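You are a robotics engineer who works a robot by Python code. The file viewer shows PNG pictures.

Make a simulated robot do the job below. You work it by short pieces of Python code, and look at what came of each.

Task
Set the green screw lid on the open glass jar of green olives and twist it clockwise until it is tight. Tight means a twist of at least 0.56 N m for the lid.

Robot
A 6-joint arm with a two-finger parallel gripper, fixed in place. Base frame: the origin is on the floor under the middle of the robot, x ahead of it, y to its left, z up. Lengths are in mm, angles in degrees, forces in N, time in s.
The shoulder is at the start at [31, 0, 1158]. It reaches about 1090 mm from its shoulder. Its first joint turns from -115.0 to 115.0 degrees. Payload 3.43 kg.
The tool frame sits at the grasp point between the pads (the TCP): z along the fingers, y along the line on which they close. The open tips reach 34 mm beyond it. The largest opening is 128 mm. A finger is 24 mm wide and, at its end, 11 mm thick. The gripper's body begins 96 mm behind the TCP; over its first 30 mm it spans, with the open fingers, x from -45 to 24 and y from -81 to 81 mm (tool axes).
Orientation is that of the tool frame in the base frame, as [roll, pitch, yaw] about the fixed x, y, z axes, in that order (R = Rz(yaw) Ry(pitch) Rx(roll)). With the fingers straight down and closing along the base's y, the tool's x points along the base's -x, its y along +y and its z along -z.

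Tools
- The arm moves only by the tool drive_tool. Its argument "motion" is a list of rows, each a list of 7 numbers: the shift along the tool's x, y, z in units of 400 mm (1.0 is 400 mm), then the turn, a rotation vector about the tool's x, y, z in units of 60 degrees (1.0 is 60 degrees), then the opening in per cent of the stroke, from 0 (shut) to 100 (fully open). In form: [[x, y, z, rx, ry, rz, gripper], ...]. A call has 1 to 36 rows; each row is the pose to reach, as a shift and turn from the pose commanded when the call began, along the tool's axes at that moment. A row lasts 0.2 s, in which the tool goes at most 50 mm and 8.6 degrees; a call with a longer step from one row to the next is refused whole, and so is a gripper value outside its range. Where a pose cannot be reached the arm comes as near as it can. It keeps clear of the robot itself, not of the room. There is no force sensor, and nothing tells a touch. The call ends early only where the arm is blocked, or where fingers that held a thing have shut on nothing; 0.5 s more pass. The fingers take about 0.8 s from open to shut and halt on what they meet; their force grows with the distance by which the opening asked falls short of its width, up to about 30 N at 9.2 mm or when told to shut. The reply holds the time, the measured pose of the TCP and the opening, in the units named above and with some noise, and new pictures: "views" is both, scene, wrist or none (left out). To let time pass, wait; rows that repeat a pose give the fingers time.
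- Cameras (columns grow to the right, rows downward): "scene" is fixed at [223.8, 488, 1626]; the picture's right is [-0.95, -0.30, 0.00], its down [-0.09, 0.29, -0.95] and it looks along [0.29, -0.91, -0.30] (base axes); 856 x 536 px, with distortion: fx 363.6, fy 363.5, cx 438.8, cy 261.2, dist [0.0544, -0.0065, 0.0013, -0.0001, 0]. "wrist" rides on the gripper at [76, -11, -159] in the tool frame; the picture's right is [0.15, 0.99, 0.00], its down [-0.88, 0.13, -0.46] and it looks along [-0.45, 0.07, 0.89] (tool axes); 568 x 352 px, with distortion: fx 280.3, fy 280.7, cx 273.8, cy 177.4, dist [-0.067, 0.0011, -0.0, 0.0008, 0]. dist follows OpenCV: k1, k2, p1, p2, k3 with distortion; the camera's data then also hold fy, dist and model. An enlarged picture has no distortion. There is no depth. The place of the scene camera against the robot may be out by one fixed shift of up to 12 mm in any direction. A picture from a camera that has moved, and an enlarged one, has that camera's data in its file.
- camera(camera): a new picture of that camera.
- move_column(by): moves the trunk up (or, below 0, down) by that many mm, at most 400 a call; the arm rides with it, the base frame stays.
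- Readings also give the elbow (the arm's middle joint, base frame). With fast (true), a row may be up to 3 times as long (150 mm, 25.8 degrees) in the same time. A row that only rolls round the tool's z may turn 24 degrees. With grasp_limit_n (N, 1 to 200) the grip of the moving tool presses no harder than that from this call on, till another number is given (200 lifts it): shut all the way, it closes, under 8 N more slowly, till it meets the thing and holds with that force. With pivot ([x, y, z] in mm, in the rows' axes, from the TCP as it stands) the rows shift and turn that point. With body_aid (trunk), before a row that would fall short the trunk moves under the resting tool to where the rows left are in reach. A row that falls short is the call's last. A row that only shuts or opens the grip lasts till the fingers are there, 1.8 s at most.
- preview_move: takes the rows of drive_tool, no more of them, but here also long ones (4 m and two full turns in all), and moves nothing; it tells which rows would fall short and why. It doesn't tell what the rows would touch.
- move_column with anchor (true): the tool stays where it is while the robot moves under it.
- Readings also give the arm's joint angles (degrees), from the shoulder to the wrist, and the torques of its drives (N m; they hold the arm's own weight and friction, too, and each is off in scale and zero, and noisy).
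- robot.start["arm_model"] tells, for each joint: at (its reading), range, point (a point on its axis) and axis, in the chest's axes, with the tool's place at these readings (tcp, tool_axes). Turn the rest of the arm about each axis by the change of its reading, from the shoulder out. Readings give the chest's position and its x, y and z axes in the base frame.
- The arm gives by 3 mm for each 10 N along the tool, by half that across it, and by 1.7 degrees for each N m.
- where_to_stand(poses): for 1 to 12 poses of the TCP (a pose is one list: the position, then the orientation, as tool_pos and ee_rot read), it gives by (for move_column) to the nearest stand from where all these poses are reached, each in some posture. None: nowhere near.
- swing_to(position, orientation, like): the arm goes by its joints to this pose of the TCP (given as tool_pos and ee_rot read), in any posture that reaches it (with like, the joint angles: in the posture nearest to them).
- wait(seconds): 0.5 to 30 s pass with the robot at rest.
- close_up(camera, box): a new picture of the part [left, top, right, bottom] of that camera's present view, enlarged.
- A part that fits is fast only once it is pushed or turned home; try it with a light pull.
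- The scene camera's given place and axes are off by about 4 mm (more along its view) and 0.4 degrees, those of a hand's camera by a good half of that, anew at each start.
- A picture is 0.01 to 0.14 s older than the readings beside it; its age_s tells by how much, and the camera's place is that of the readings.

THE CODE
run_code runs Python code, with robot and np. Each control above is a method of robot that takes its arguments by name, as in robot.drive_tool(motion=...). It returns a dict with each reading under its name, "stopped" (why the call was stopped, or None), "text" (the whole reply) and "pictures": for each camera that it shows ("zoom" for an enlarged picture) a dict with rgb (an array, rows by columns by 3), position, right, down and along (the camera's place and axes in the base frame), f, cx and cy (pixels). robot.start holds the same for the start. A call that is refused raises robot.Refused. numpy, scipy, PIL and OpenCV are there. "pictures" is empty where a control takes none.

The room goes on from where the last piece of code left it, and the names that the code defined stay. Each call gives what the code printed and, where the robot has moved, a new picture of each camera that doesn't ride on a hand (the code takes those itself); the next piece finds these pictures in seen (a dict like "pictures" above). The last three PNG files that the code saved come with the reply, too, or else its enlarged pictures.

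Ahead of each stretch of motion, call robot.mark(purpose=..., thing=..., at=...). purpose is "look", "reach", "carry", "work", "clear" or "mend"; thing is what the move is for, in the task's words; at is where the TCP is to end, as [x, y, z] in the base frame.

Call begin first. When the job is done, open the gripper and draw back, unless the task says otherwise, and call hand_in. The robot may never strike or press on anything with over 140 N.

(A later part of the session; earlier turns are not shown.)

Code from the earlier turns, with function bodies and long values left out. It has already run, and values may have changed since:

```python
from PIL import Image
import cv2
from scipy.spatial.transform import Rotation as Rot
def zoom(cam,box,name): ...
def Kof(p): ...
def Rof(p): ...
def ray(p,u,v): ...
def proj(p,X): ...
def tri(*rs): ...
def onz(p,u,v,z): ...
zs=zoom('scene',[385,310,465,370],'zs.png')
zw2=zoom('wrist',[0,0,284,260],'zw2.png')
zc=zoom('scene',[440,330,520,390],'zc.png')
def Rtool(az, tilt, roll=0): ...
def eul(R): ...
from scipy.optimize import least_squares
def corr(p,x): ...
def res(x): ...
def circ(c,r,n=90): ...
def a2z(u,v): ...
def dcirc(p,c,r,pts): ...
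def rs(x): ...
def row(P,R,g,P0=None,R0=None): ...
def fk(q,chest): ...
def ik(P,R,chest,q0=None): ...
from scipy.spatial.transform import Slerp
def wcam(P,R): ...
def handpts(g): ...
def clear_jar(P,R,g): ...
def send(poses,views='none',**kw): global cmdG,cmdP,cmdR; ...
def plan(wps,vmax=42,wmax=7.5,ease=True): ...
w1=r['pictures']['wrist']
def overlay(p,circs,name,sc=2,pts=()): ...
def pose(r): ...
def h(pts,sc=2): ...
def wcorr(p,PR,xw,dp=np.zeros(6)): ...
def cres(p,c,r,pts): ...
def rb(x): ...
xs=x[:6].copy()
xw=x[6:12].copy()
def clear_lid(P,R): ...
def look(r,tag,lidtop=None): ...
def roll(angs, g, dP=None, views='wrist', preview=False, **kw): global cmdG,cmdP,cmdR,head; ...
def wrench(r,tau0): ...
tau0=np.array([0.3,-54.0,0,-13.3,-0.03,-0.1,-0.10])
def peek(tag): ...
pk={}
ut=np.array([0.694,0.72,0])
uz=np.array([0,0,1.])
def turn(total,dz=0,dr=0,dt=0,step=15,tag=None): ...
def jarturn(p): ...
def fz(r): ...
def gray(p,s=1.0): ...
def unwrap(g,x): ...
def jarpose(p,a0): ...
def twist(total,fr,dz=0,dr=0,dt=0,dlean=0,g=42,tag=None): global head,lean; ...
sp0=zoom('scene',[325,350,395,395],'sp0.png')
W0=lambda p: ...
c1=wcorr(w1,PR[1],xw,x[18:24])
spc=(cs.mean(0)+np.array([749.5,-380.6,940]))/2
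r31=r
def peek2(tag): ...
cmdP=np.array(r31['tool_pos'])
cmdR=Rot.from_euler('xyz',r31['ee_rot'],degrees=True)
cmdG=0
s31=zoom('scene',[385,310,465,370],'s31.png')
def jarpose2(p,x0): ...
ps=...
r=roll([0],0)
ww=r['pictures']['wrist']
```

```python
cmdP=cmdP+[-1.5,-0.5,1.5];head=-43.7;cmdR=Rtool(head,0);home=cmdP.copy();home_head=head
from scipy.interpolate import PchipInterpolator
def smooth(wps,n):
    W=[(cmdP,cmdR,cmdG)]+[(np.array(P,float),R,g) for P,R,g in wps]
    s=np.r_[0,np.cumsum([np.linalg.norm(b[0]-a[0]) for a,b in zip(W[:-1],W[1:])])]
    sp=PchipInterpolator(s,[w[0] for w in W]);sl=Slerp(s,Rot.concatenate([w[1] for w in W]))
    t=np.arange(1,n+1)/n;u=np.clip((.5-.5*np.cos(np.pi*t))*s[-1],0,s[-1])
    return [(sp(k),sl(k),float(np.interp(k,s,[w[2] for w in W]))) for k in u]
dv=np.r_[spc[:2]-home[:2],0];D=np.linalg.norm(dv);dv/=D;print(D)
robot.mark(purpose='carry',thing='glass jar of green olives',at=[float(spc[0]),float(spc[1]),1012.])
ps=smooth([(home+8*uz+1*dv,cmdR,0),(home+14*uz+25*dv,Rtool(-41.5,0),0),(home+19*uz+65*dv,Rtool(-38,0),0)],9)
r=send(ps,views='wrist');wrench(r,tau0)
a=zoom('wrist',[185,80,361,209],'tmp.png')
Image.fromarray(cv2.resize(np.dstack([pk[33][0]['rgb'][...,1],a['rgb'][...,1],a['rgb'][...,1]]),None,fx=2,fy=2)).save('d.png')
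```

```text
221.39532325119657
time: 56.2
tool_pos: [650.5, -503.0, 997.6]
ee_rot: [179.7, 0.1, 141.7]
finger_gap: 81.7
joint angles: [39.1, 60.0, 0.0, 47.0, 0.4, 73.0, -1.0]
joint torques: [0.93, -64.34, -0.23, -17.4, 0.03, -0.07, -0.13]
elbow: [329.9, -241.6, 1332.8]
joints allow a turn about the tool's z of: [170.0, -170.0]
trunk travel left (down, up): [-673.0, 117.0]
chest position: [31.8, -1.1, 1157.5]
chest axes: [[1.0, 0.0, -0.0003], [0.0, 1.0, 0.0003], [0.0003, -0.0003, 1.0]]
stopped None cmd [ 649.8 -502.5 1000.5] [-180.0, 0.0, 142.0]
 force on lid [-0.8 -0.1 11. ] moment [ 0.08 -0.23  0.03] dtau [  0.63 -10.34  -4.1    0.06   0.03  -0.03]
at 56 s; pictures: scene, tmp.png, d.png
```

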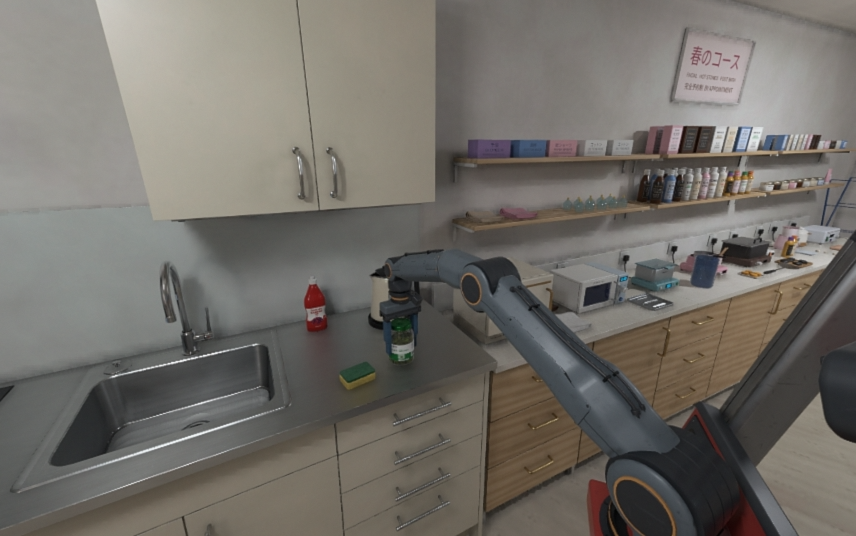

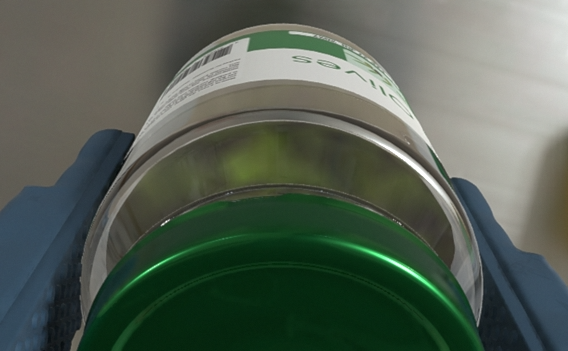

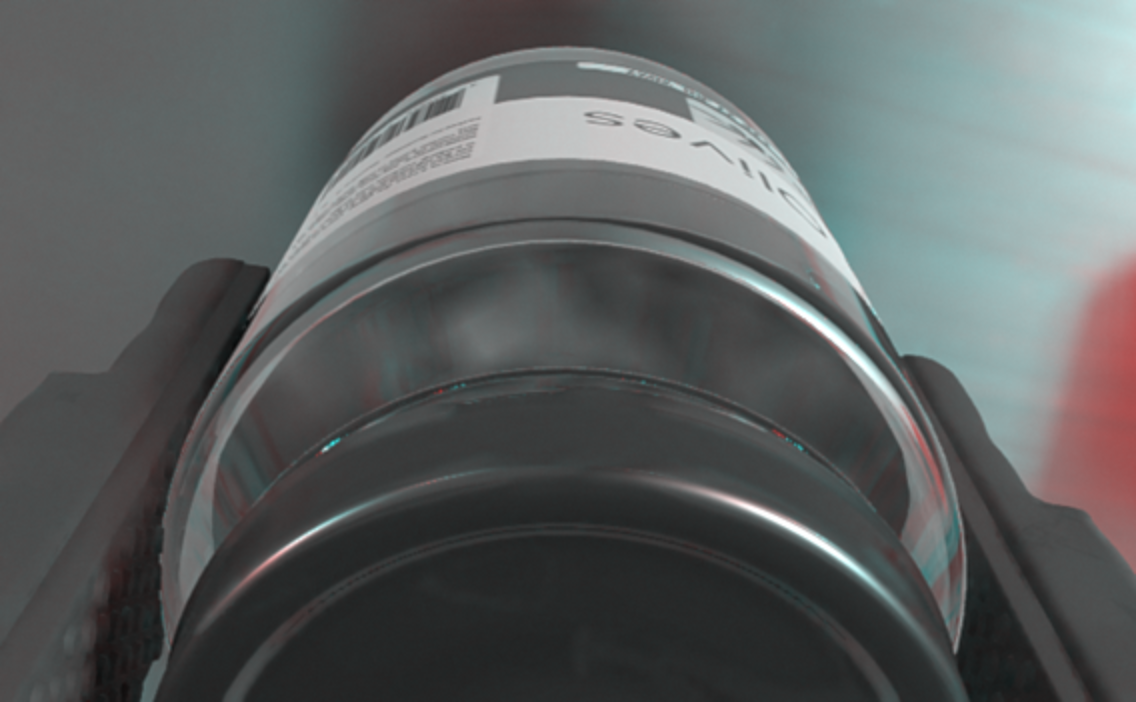

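```python
ps=smooth([(home+42*uz+95*dv,Rtool(-34,0),0),(home+52*uz+140*dv,Rtool(-29,0),0),(home+50*uz+195*dv,Rtool(-24,0),0),(home+42*uz+(D-1)*dv,Rtool(-22,0),0)],14)
print([(round((p[0]-home)@dv),round(p[0][2]-home[2])) for p in ps])
r=send(ps,views='wrist');head=-22.;wrench(r,tau0);r34=r
peek2(34)
ww=zoom('wrist',[170,50,390,190],'ww.png')
```

```text
[(66, 21), (71, 25), (79, 32), (89, 39), (103, 45), (120, 50), (139, 52), (157, 52), (175, 51), (191, 50), (203, 48), (213, 45), (218, 43), (220, 42)]
time: 59.5
tool_pos: [749.7, -382.6, 1023.3]
ee_rot: [179.6, 0.1, 157.9]
finger_gap: 81.7
joint angles: [28.1, 63.4, 0.0, 36.9, 0.4, 79.5, -6.1]
joint torques: [0.37, -64.45, -0.22, -17.49, -0.13, -0.07, -0.1]
elbow: [378.1, -184.2, 1310.9]
joints allow a turn about the tool's z of: [170.0, -160.0]
trunk travel left (down, up): [-673.0, 117.0]
chest position: [31.8, -1.0, 1157.5]
chest axes: [[1.0, 0.0, -0.0003], [0.0, 1.0, 0.0002], [0.0003, -0.0002, 1.0]]
stopped None cmd [ 747.9 -382.  1023.5] [-180.0, 0.0, 158.0]
 force on lid [-0.5  0.1 10.9] moment [-0.11 -0.04 -0.  ] dtau [  0.07 -10.45  -4.19  -0.1    0.03   0.  ]
at 59 s; pictures: scene, p34.png, ww.png
```

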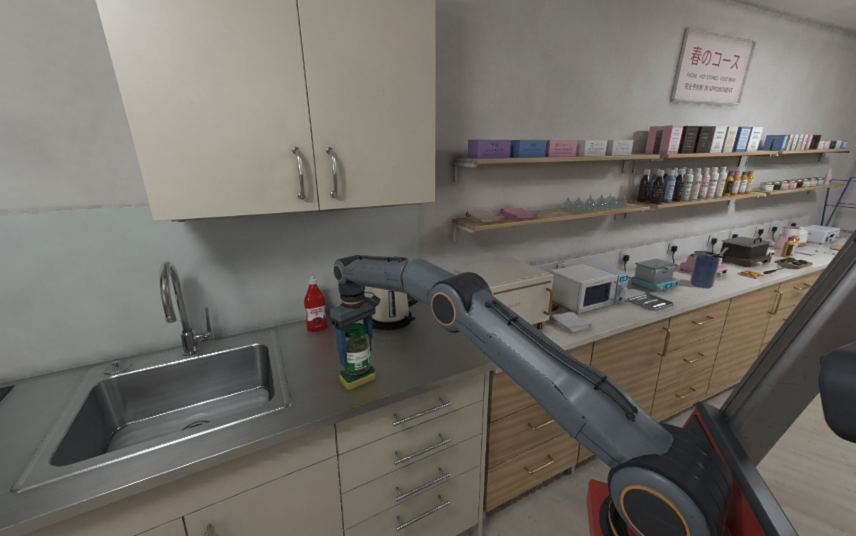

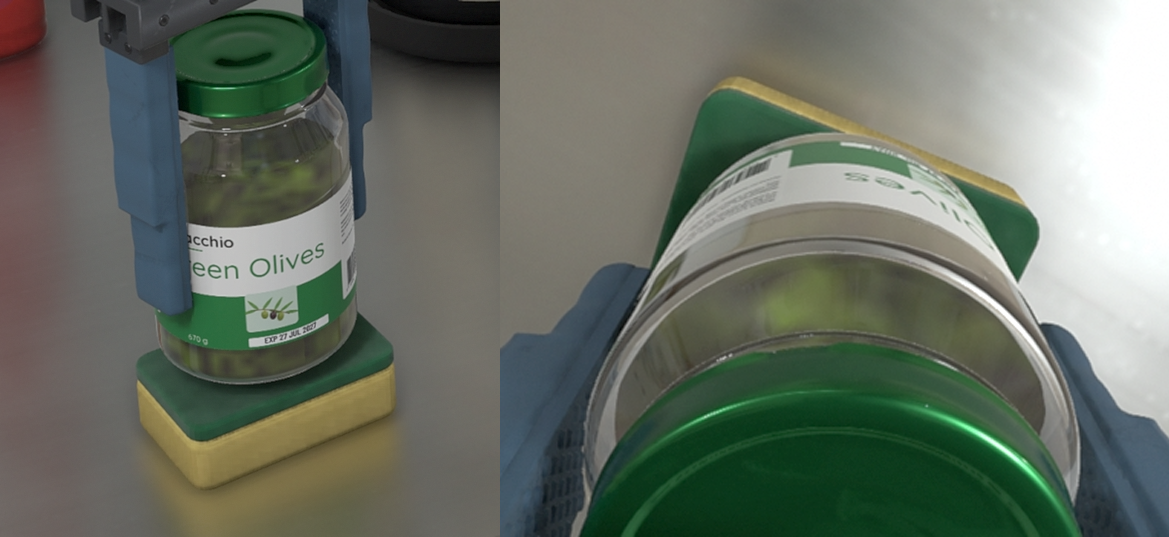

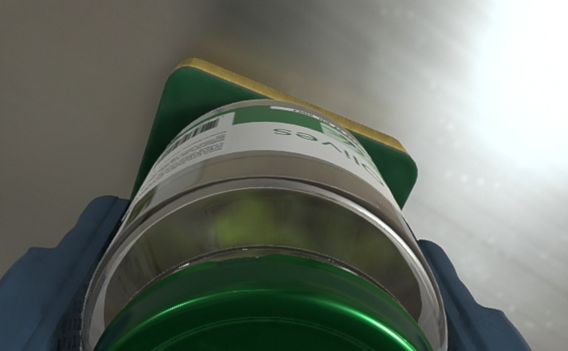

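```python
cw=wcorr(ww,pose(r34),xw)
A=onz(cw,178,66,940);B=onz(cw,421,160,940);print(A,B)
e=(B-A)/np.linalg.norm(B-A);n=np.array([e[1],-e[0],0]);print('sponge ctr (wrist)',(A+B)/2+n*31.5)
print('jar foot (wrist)',least_squares(lambda x:cres(cw,[x[0],x[1],958],41,[(255,99),(215,108),(190,125),(300,108),(340,128),(365,152)]),[749,-382]).x)
cs_=corr(pk[34][1],xs)
Q=np.array([onz(cs_,u+180,v,940) for u,v in[(133,358),(199,432),(398,346),(328,284)]]);print(Q.round(1),Q.mean(0))
print('jar foot (scene)',least_squares(lambda x:cres(cs_,[x[0],x[1],952],39.1,[(u+180,v) for u,v in[(170,357),(200,377),(250,385),(300,375),(340,348)]]),[749,-382]).x)
```

```text
[ 698.32664236 -397.83889484  940.        ] [ 748.89179676 -323.77849081  940.        ]
sponge ctr (wrist) [ 749.62402506 -378.57044654  940.        ]
jar foot (wrist) [ 752.5451117  -382.22559389]
[[ 801.4 -361.   940. ]
 [ 748.  -324.2  940. ]
 [ 697.3 -403.4  940. ]
 [ 748.6 -436.8  940. ]] [ 748.82558564 -381.35415231  940.        ]
jar foot (scene) [ 750.19058327 -380.41387237]
at 59 s; pictures: none, as the robot has not moved
```

```python
ur=np.r_[spc[:2]-[31,-1],0];ur/=np.linalg.norm(ur);ut=np.array([-ur[1],ur[0],0])
sh=np.array([-2,1.5,0])
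r=roll([0]*4,0,[sh*.6-3*uz,sh-8*uz,sh-11.5*uz,sh-13*uz]);wrench(r,tau0);fz(r)
peek2(35)
```

```text
t 60.4 pos [747.9, -380.6, 1012.3] rot [-180.0, 0.0, 157.9] gap 81.7 
 q [28.0, 62.9, 0.0, 39.4, 0.0, 77.6, -5.9] 
 tau [0.63, -55.82, -0.15, -13.79, -0.16, 0.32, -0.11] stopped None cmd [ 745.9 -380.5 1010.5] -22.0 [-180.0, 0.0, 158.0]
 force on lid [-1.6  0.3  2.4] moment [-0.01 -0.    0.01] dtau [ 0.33 -1.82 -0.49 -0.13  0.42 -0.01]
  Fz by J2 -2, by J4 -2; sag 1.8; yaw lag -0.10; J7 -0.01
at 60 s; pictures: scene, p35.png
```

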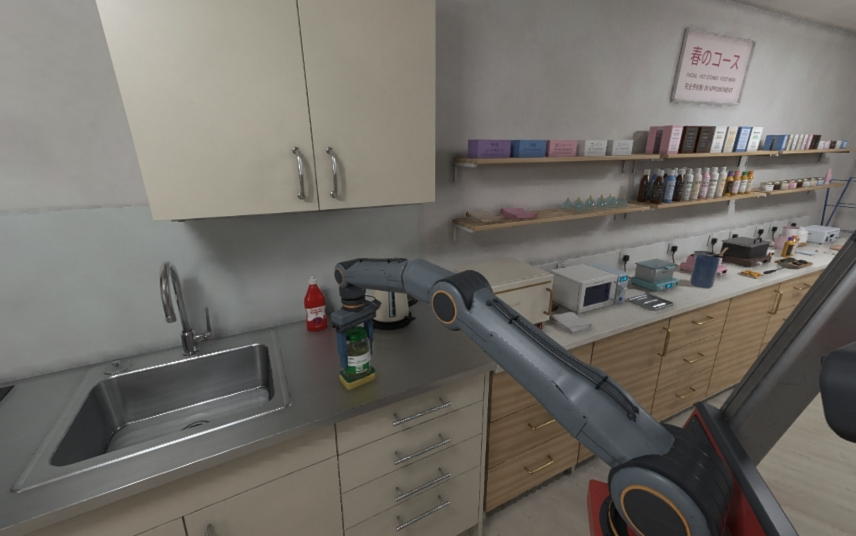

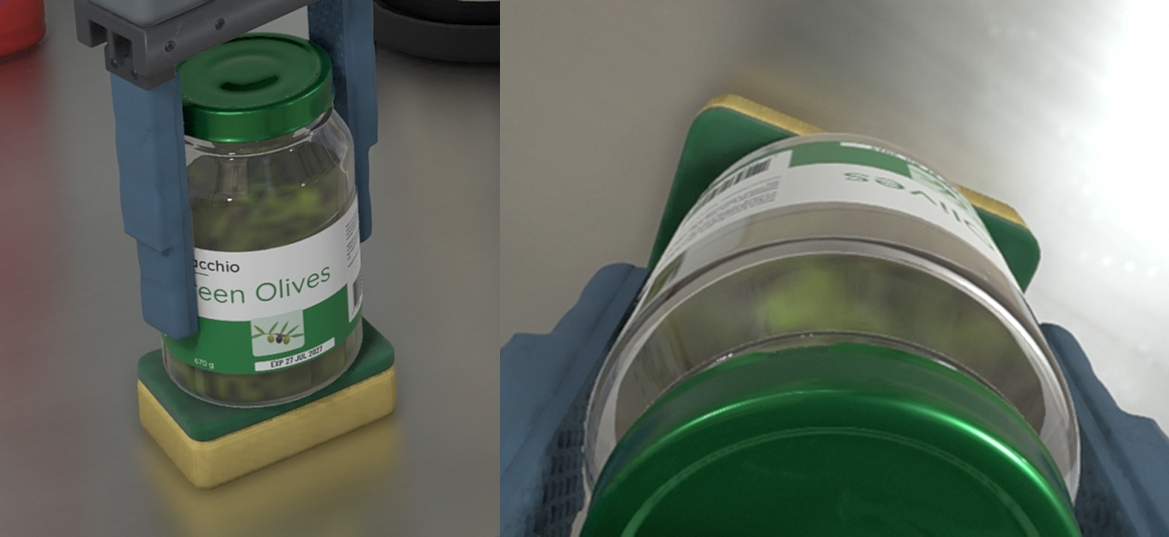

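```python
tau0=np.array([0.3,-55.0,0,-13.3,-0.05,-0.1,-0.11])
robot.mark(purpose='work',thing='glass jar of green olives',at=[748.,-381.,1012.])
d=-8.5*uz+0.3*ur
r=roll([0,0,1.5,3,4],0,[d*.5,d,d,d,d]);wrench(r,tau0);fz(r)
peek2(36)
```

```text
t 61.7 pos [748.1, -381.3, 1007.5] rot [180.0, 0.0, 154.1] gap 81.6 
 q [28.0, 63.5, 0.0, 39.0, 0.1, 77.6, -2.0] 
 tau [0.64, -46.15, -0.12, -9.61, -0.14, -0.08, -0.03] stopped None cmd [ 746.1 -380.6 1002. ] -26.0 [-180.0, 0.0, 154.0]
 force on lid [ 0.  -0.4 -9.4] moment [ 0.02  0.07 -0.08] dtau [ 0.34  8.85  3.69 -0.09  0.02  0.08]
  Fz by J2 11, by J4 9; sag 5.5; yaw lag 0.10; J7 0.08
at 62 s; pictures: scene, p36.png
```

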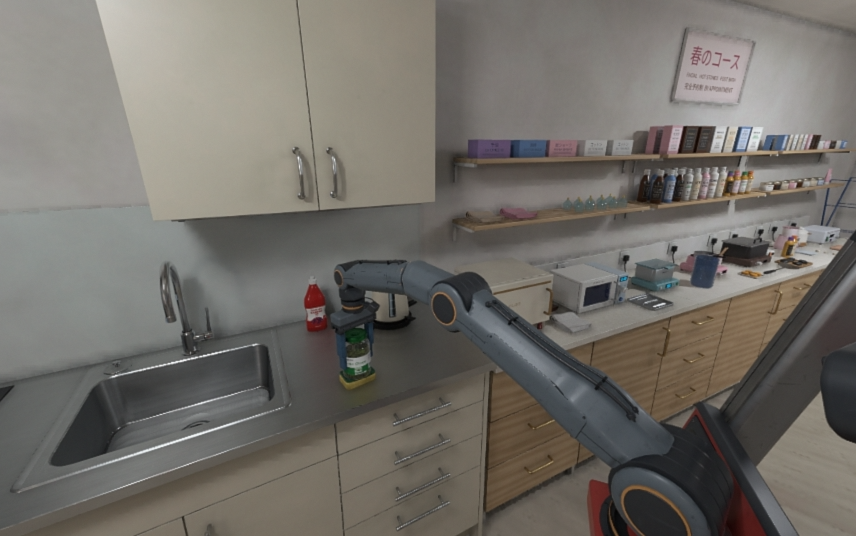

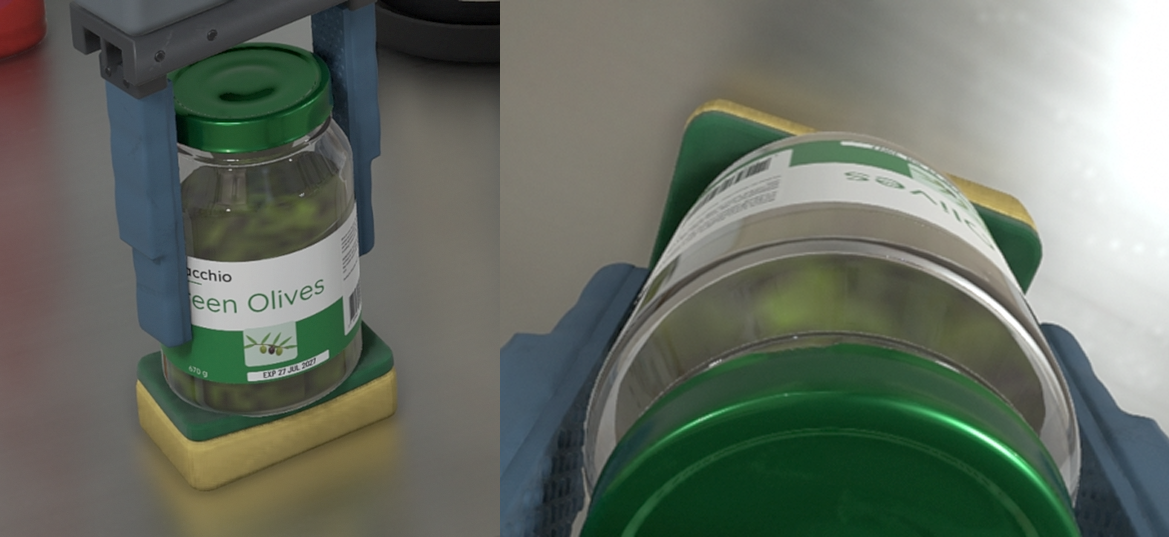

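```python
sp1=zoom('scene',[325,350,395,395],'sp1.png')
Image.fromarray(np.clip(255*(sp1['rgb']/255.)**0.7,0,255).astype(np.uint8)).save('sp1.png')
Image.fromarray(np.clip(1.8*np.dstack([sp0['rgb'][...,0],sp1['rgb'][...,0],sp1['rgb'][...,0]]),0,255).astype(np.uint8)).save('d.png')
```

```text
at 62 s; pictures: sp1.png, d.png
```

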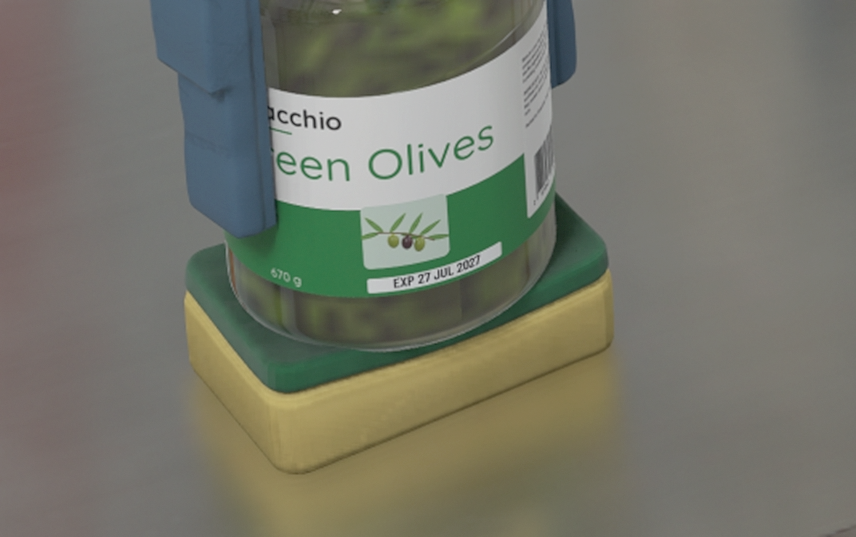

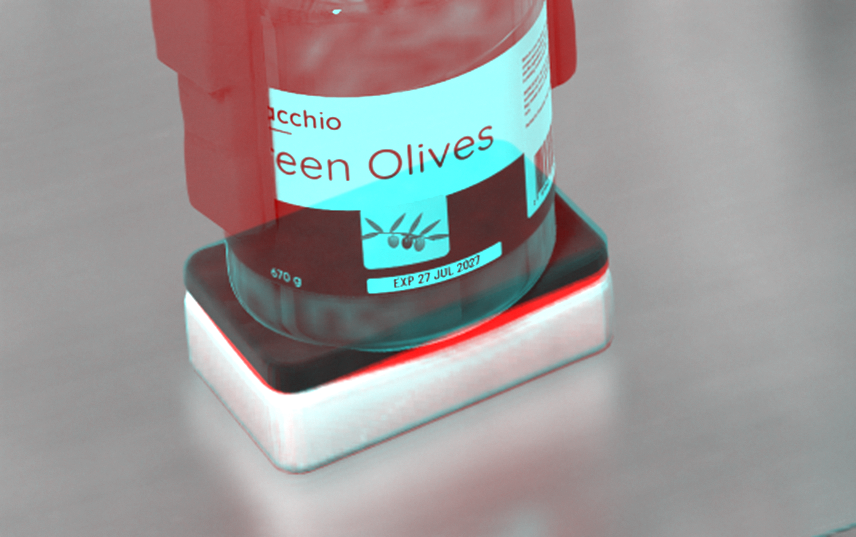

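```python
for i in range(3):
    r=robot.wait(seconds=0.5);print(r['time'],r['tool_pos'],r['ee_rot'],r['joint angles'],r['joint torques']);fz(r)
```

```text
62.2 [748.1, -381.4, 1007.5] [180.0, 0.0, 154.1] [28.0, 63.4, 0.0, 39.0, 0.1, 77.5, -2.0] [0.74, -45.58, -0.09, -9.34, -0.12, -0.05, -0.06]
  Fz by J2 12, by J4 9; sag 5.5; yaw lag 0.10; J7 0.05
62.7 [748.1, -381.4, 1007.5] [180.0, 0.0, 154.1] [28.0, 63.4, 0.0, 39.0, 0.1, 77.5, -2.0] [0.74, -45.42, -0.43, -9.56, -0.1, -0.02, -0.08]
  Fz by J2 12, by J4 9; sag 5.5; yaw lag 0.10; J7 0.03
63.2 [748.1, -381.4, 1007.5] [180.0, 0.0, 154.1] [28.0, 63.4, 0.0, 39.0, 0.1, 77.5, -2.0] [0.58, -45.68, -0.14, -9.37, -0.13, -0.01, -0.06]
  Fz by J2 12, by J4 9; sag 5.5; yaw lag 0.10; J7 0.05
at 63 s; pictures: scene
```

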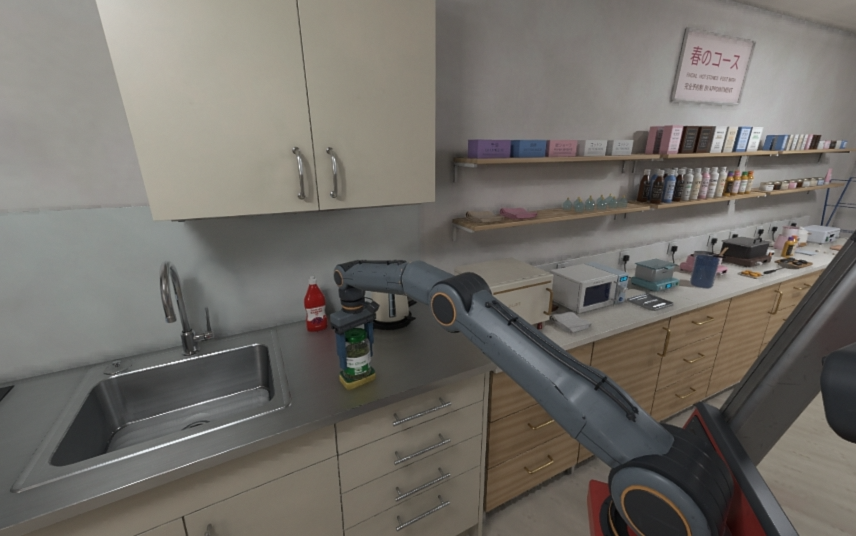

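```python
r=roll([0],0,[-5*ut]);fz(r);t0=np.array([0.69,-45.6,0,-9.42,-0.12,-0.03,-0.07])
print(np.array(r['joint torques'])-t0)
for i in range(2):
    r=robot.wait(seconds=0.5);print(r['tool_pos'],np.array(r['joint torques'])-t0)
sp2=zoom('scene',[325,350,395,395],'sp2.png')
Image.fromarray(np.clip(1.8*np.dstack([sp1['rgb'][...,0],sp2['rgb'][...,0],sp2['rgb'][...,0]]),0,255).astype(np.uint8)).save('d.png')
```

```text
t 63.7 pos [746.7, -383.5, 1007.9] rot [179.5, 0.2, 154.1] gap 81.6 
 q [28.3, 63.2, 0.0, 39.5, 0.6, 77.2, -2.5] 
 tau [2.99, -44.6, -0.37, -9.43, -0.92, 0.19, -0.04] stopped None cmd [ 743.8 -385.  1002. ] -26.0 [-180.0, 0.0, 154.0]
  Fz by J2 13, by J4 8; sag 5.9; yaw lag 0.10; J7 0.07
[ 2.3   1.   -0.37 -0.01 -0.8   0.22  0.03]
[746.6, -383.6, 1007.8] [ 2.36  0.53 -0.33 -0.04 -0.84  0.14  0.04]
[746.6, -383.6, 1007.8] [ 2.76  0.2  -0.26 -0.09 -0.89  0.11  0.04]
at 65 s; pictures: scene, sp2.png, d.png
```

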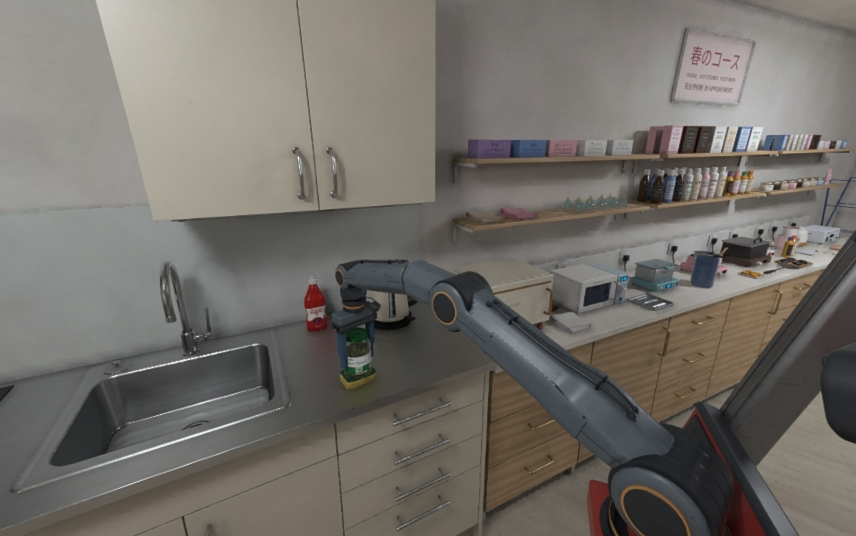

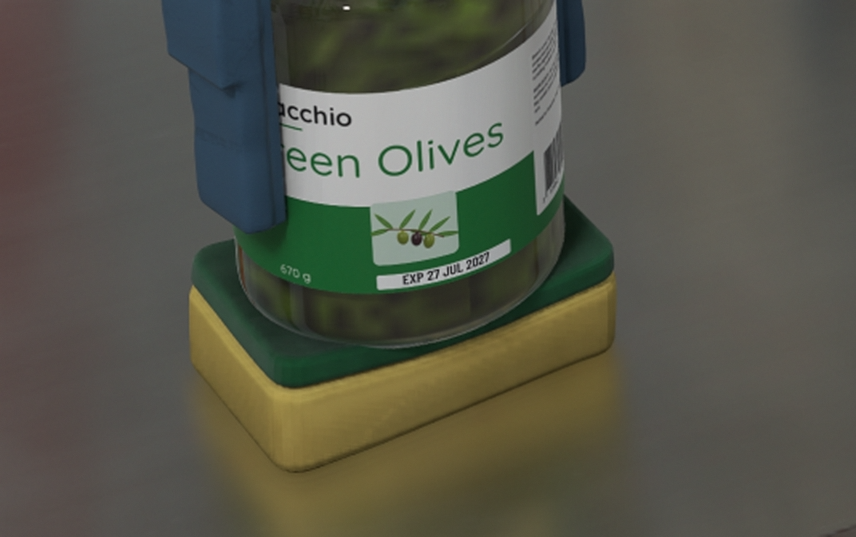

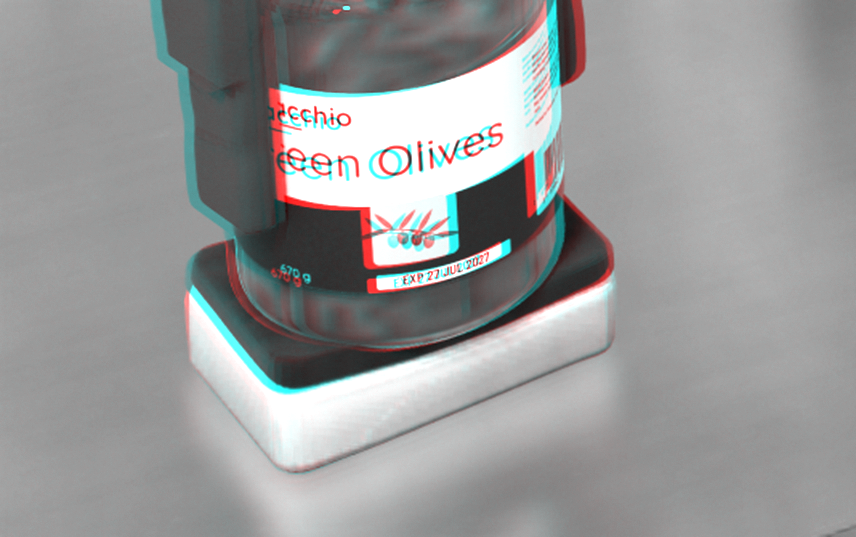

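```python
d=5*ut-7*uz
r=roll([0,2,7,13,18,20],0,[d*.6,d,d,d,d,d]);wrench(r,tau0);fz(r)
sp3=zoom('scene',[325,350,395,395],'sp3.png')
Image.fromarray(np.clip(255*(sp3['rgb']/255.)**0.7,0,255).astype(np.uint8)).save('sp3.png')
peek2(37)
```

```text
t 66.3 pos [747.4, -381.1, 1004.8] rot [180.0, 0.6, 134.2] gap 81.6 
 q [28.0, 62.8, 0.0, 40.7, -0.1, 75.9, 17.9] 
 tau [0.02, -37.98, -0.23, -6.71, -0.02, 0.19, 0.06] stopped None cmd [ 746.1 -380.6  995. ] -46.0 [180.0, 0.0, 134.0]
 force on lid [  0.1   0.4 -16.9] moment [-0.01  0.24 -0.17] dtau [-0.28 17.02  6.59  0.03  0.29  0.17]
  Fz by J2 21, by J4 15; sag 9.8; yaw lag 0.20; J7 0.17
at 66 s; pictures: scene, sp3.png, p37.png
```

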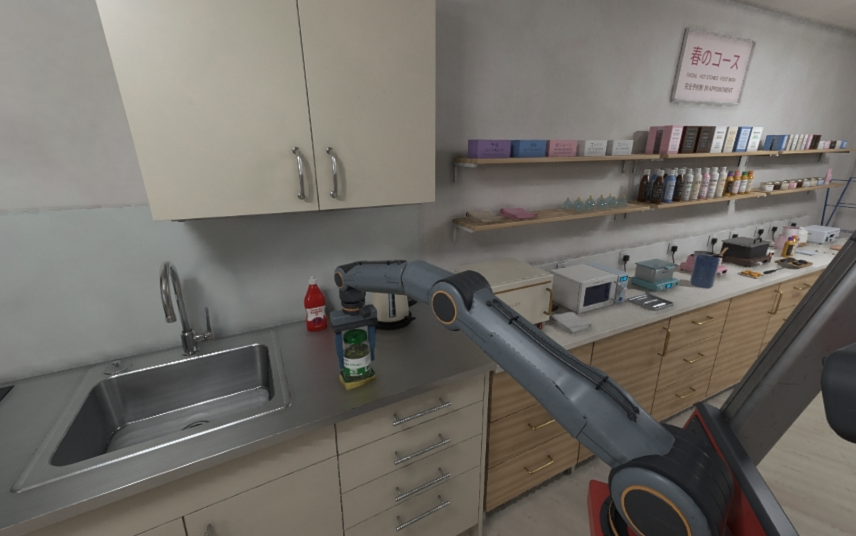

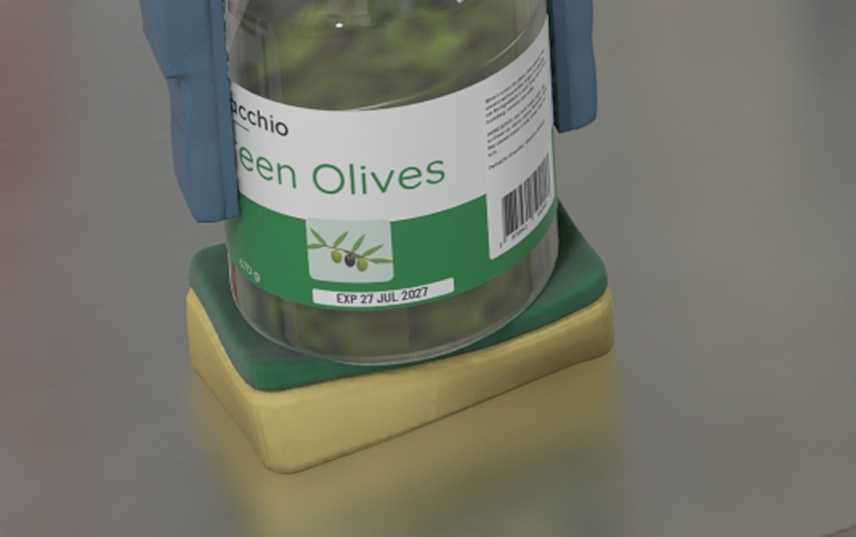

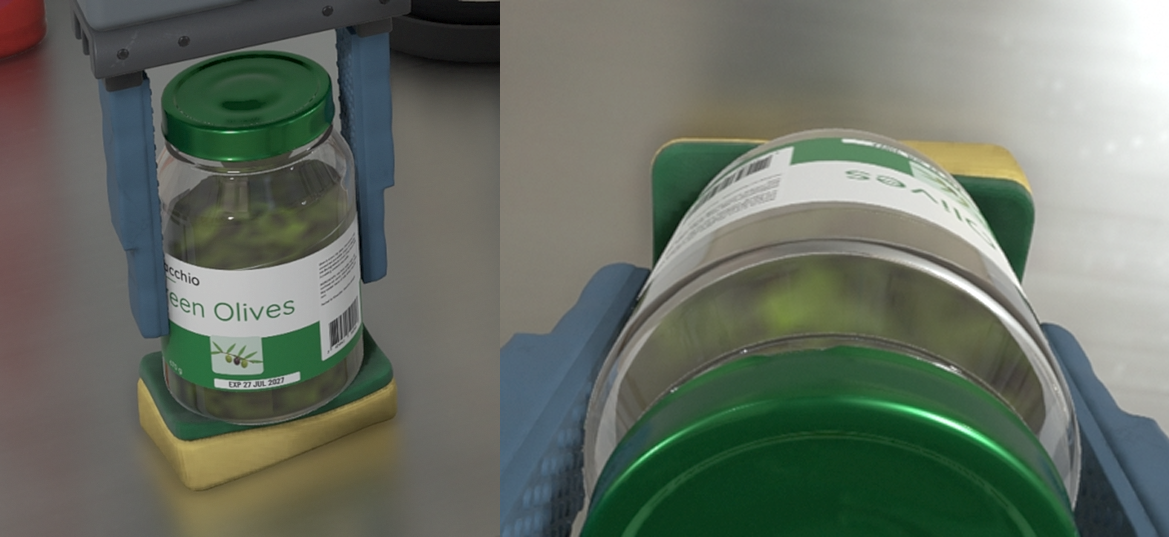

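```python
r=roll([4,11,17,20],0);wrench(r,tau0);fz(r)
sp4=zoom('scene',[325,350,395,395],'sp4.png')
Image.fromarray(np.clip(255*(sp4['rgb']/255.)**0.7,0,255).astype(np.uint8)).save('sp4.png')
Image.fromarray(np.clip(1.8*np.dstack([sp3['rgb'][...,0],sp4['rgb'][...,0],sp4['rgb'][...,0]]),0,255).astype(np.uint8)).save('d.png')
r=robot.wait(seconds=0.5);fz(r)
```

```text
t 67.4 pos [747.8, -381.3, 1004.9] rot [179.9, 0.2, 114.4] gap 81.6 
 q [28.0, 63.4, 0.0, 39.7, 0.0, 76.7, 37.7] 
 tau [0.17, -39.57, -0.27, -6.32, 0.02, 0.1, 0.01] stopped None cmd [ 746.1 -380.6  995. ] -66.0 [-180.0, 0.0, 114.0]
 force on lid [ -0.1   0.4 -17. ] moment [ 0.02  0.1  -0.12] dtau [-0.13 15.43  6.98  0.07  0.2   0.12]
  Fz by J2 19, by J4 16; sag 9.9; yaw lag 0.40; J7 0.12
  Fz by J2 20, by J4 16; sag 9.9; yaw lag 0.40; J7 0.15
at 68 s; pictures: scene, sp4.png, d.png
```

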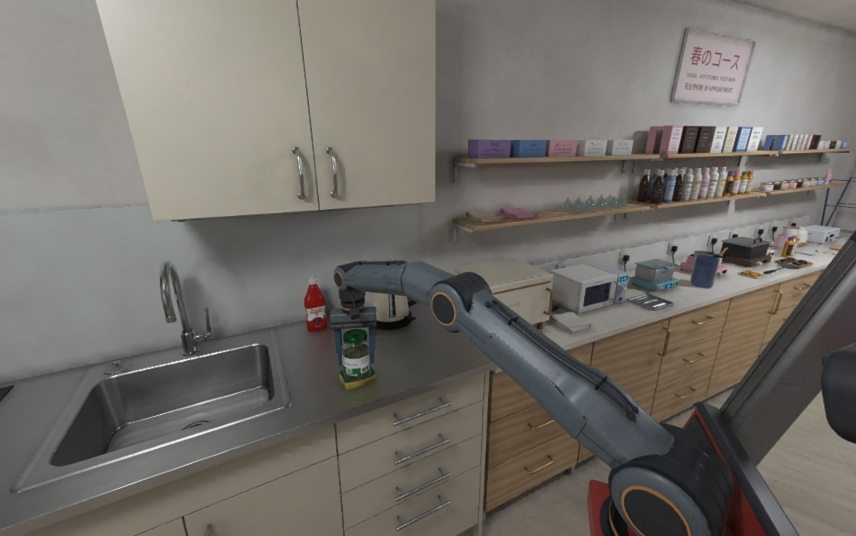

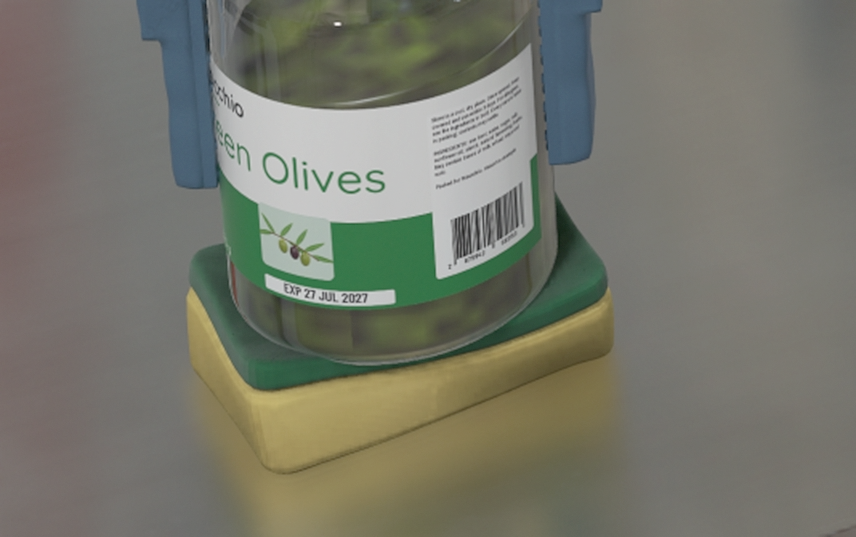

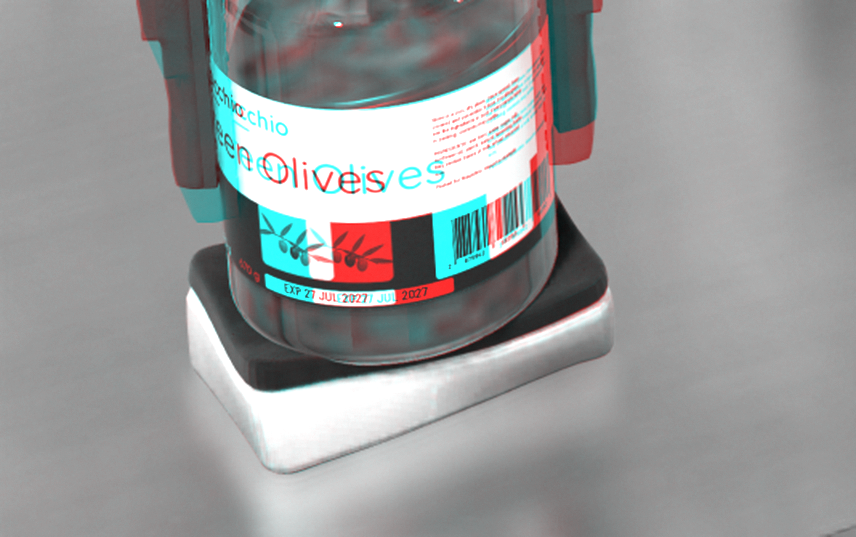

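```python
zg1=zoom('scene',[420,290,530,380],'zg1.png')
Image.fromarray(np.clip(255*(zg1['rgb']/255.)**0.7,0,255).astype(np.uint8)).save('zg1.png')
a=cv2.resize(zw2['rgb'][0:260,0:330],None,fx=3,fy=3,interpolation=cv2.INTER_CUBIC);b=cv2.resize(w1['rgb'][0:195,40:190],None,fx=4,fy=4,interpolation=cv2.INTER_CUBIC)
Image.fromarray(np.hstack([a,b])).save('gap.png')
zsk=zoom('scene',[220,320,330,420],'zsk.png')
```

```text
at 68 s; pictures: zg1.png, gap.png, zsk.png
```

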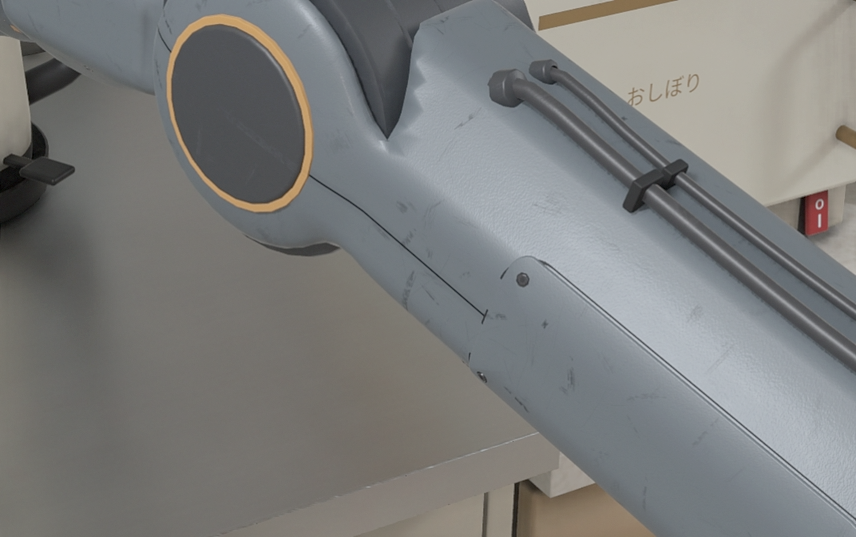

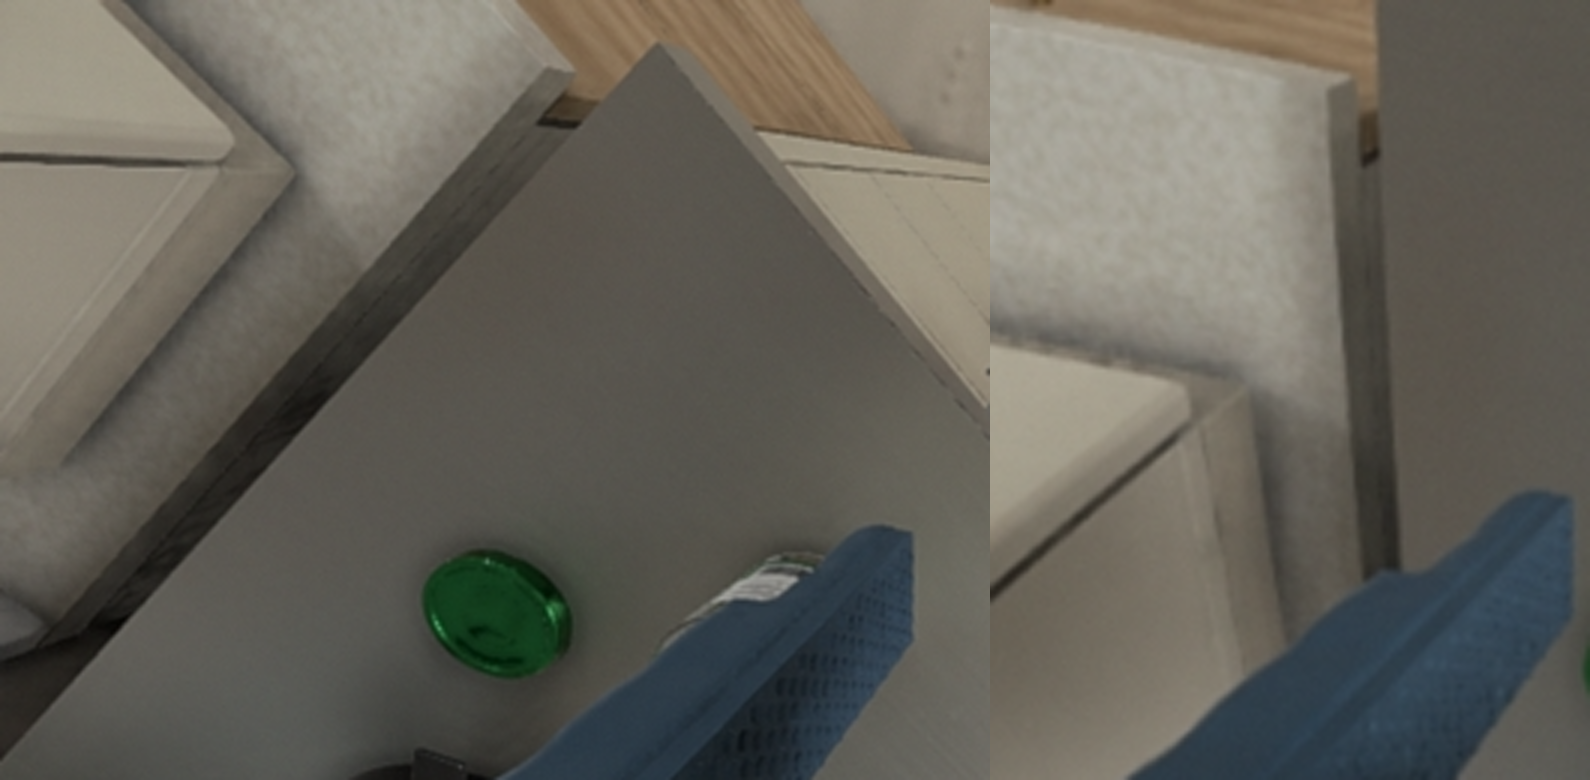

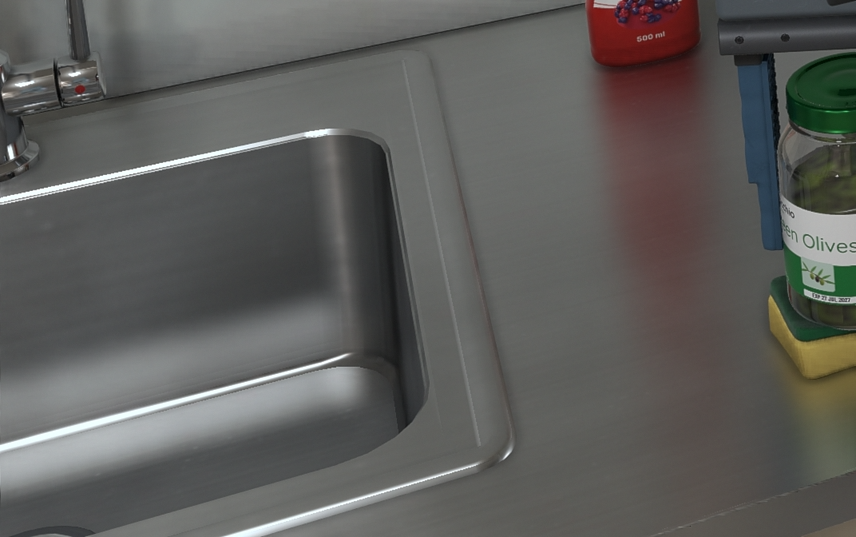

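```python
dd=np.array([0.7032,0.7110,0]);nn=np.array([0.7110,-0.7032,0]);c0=np.array([346.3,-611.2,910])
loc=lambda X:np.array([(X-c0)@dd,(X-c0)@nn,X[2]]).round(1)
g0=lambda u,v:ray(W0(zw2),(u+.5)/3-.5,(v+.5)/3-.5);g1=lambda u,v:ray(c1,40+(u-990+.5)/4-.5,(v+.5)/4-.5);gs=lambda u,v:ray(corr(zc,xs),u,v)
X,e=tri(g0(574,72),g1(1352,75),gs(568,389));print('nb bottom corner',X,e,loc(X))
X,e=tri(g0(547,68),g1(1327,91));print('nb top corner',X,e,loc(X))
X,e=tri(g0(295,175),g1(1247,385),gs(470,131));print('oven corner',X,e,loc(X))
ck=corr(zsk,xs)
for uv in [(513,450),(480,300),(400,497),(480,445),(425,405),(370,455)]:
    X=onz(ck,*uv,911);print(uv,X.round(0),loc(X),np.linalg.norm(X[:2]-[31,-1]).round(0))
```

```text
nb bottom corner [ 360.26417751 -715.90785301  789.79985902] [np.float64(1.219351251113999), np.float64(1.3012974589878916), np.float64(0.5224723745236058)] [-64.6  83.6 789.8]
nb top corner [ 361.81114275 -712.4053021   822.21705093] [np.float64(0.3468738456862324), np.float64(0.3468738456858479)] [-61.   82.2 822.2]
oven corner [ 428.41255724 -847.0222759   826.42219914] [np.float64(1.7465139009231498), np.float64(1.2434561371887372), np.float64(0.5521336009121277)] [-109.9  224.2  826.4]
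(513, 450) [ 871. -224.  911.] [643.9 101.1 911. ] 869.0
(480, 300) [ 976. -329.  911.] [643.1 249.3 911. ] 1000.0
(400, 497) [ 902. -177.  911.] [699.8  90.1 911. ] 889.0
(480, 445) [ 890. -222.  911.] [658.8 113.3 911. ] 887.0
(425, 405) [ 940. -241.  911.] [681.3 161.8 911. ] 940.0
(370, 455) [ 940. -198.  911.] [710.8 131.8 911. ] 930.0
at 68 s; pictures: none, as the robot has not moved
```

```python
tgt=np.array([586.5,-536.,981.5])
robot.mark(purpose='carry',thing='glass jar of green olives',at=[586.5,-536.,982.])
p0=cmdP.copy();p0[2]=0;v=tgt*[1,1,0]-p0;Lh=np.linalg.norm(v);v/=Lh
ps=smooth([(p0+1012*uz,Rtool(-57,0),0),(p0+1026*uz+3*v,Rtool(-53,0),0),(p0+1034*uz+35*v,Rtool(-45,0),0),(p0+1032*uz+110*v,Rtool(-28,0),0),(p0+1008*uz+(Lh-22)*v,Rtool(-9,0),0),(p0+992*uz+Lh*v,Rtool(-6,0),0),(tgt,Rtool(-6,0),0)],22)
print([(round((p[0]-p0)@v),round(p[0][2])) for p in ps])
r=send(ps,views='wrist');head=-6.
ur=np.r_[tgt[:2]-[31,-1],0];rad=np.linalg.norm(ur);ur/=rad;ut=np.array([-ur[1],ur[0],0]);print(rad)
pk[38]=peek('38');sp5=zoom('scene',[325,350,395,395],'sp5.png')
```

```text
[(0, 996), (0, 1001), (0, 1007), (0, 1017), (4, 1027), (15, 1031), (33, 1034), (50, 1034), (68, 1034), (87, 1033), (106, 1032), (125, 1031), (144, 1027), (162, 1022), (178, 1017), (193, 1011), (205, 1006), (217, 1000), (223, 993), (223, 987), (223, 983), (223, 982)]
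time: 72.5
tool_pos: [588.3, -535.5, 981.9]
ee_rot: [-179.8, 0.4, 173.8]
finger_gap: 81.6
joint angles: [43.9, 55.5, 0.0, 57.9, 0.1, 66.2, -37.6]
joint torques: [-1.96, -52.94, -0.42, -13.68, 0.13, 0.33, -0.1]
elbow: [296.6, -254.2, 1360.3]
joints allow a turn about the tool's z of: [210.0, -130.0]
trunk travel left (down, up): [-673.0, 117.0]
chest position: [31.5, -1.0, 1157.5]
chest axes: [[1.0, -0.0001, -0.0001], [0.0001, 1.0, 0.0002], [0.0001, -0.0002, 1.0]]
stopped None cmd [ 586.5 -536.   981.5] [180.0, 0.0, 174.0]
771.2361830204804
at 73 s; pictures: scene, p38.png, sp5.png
```

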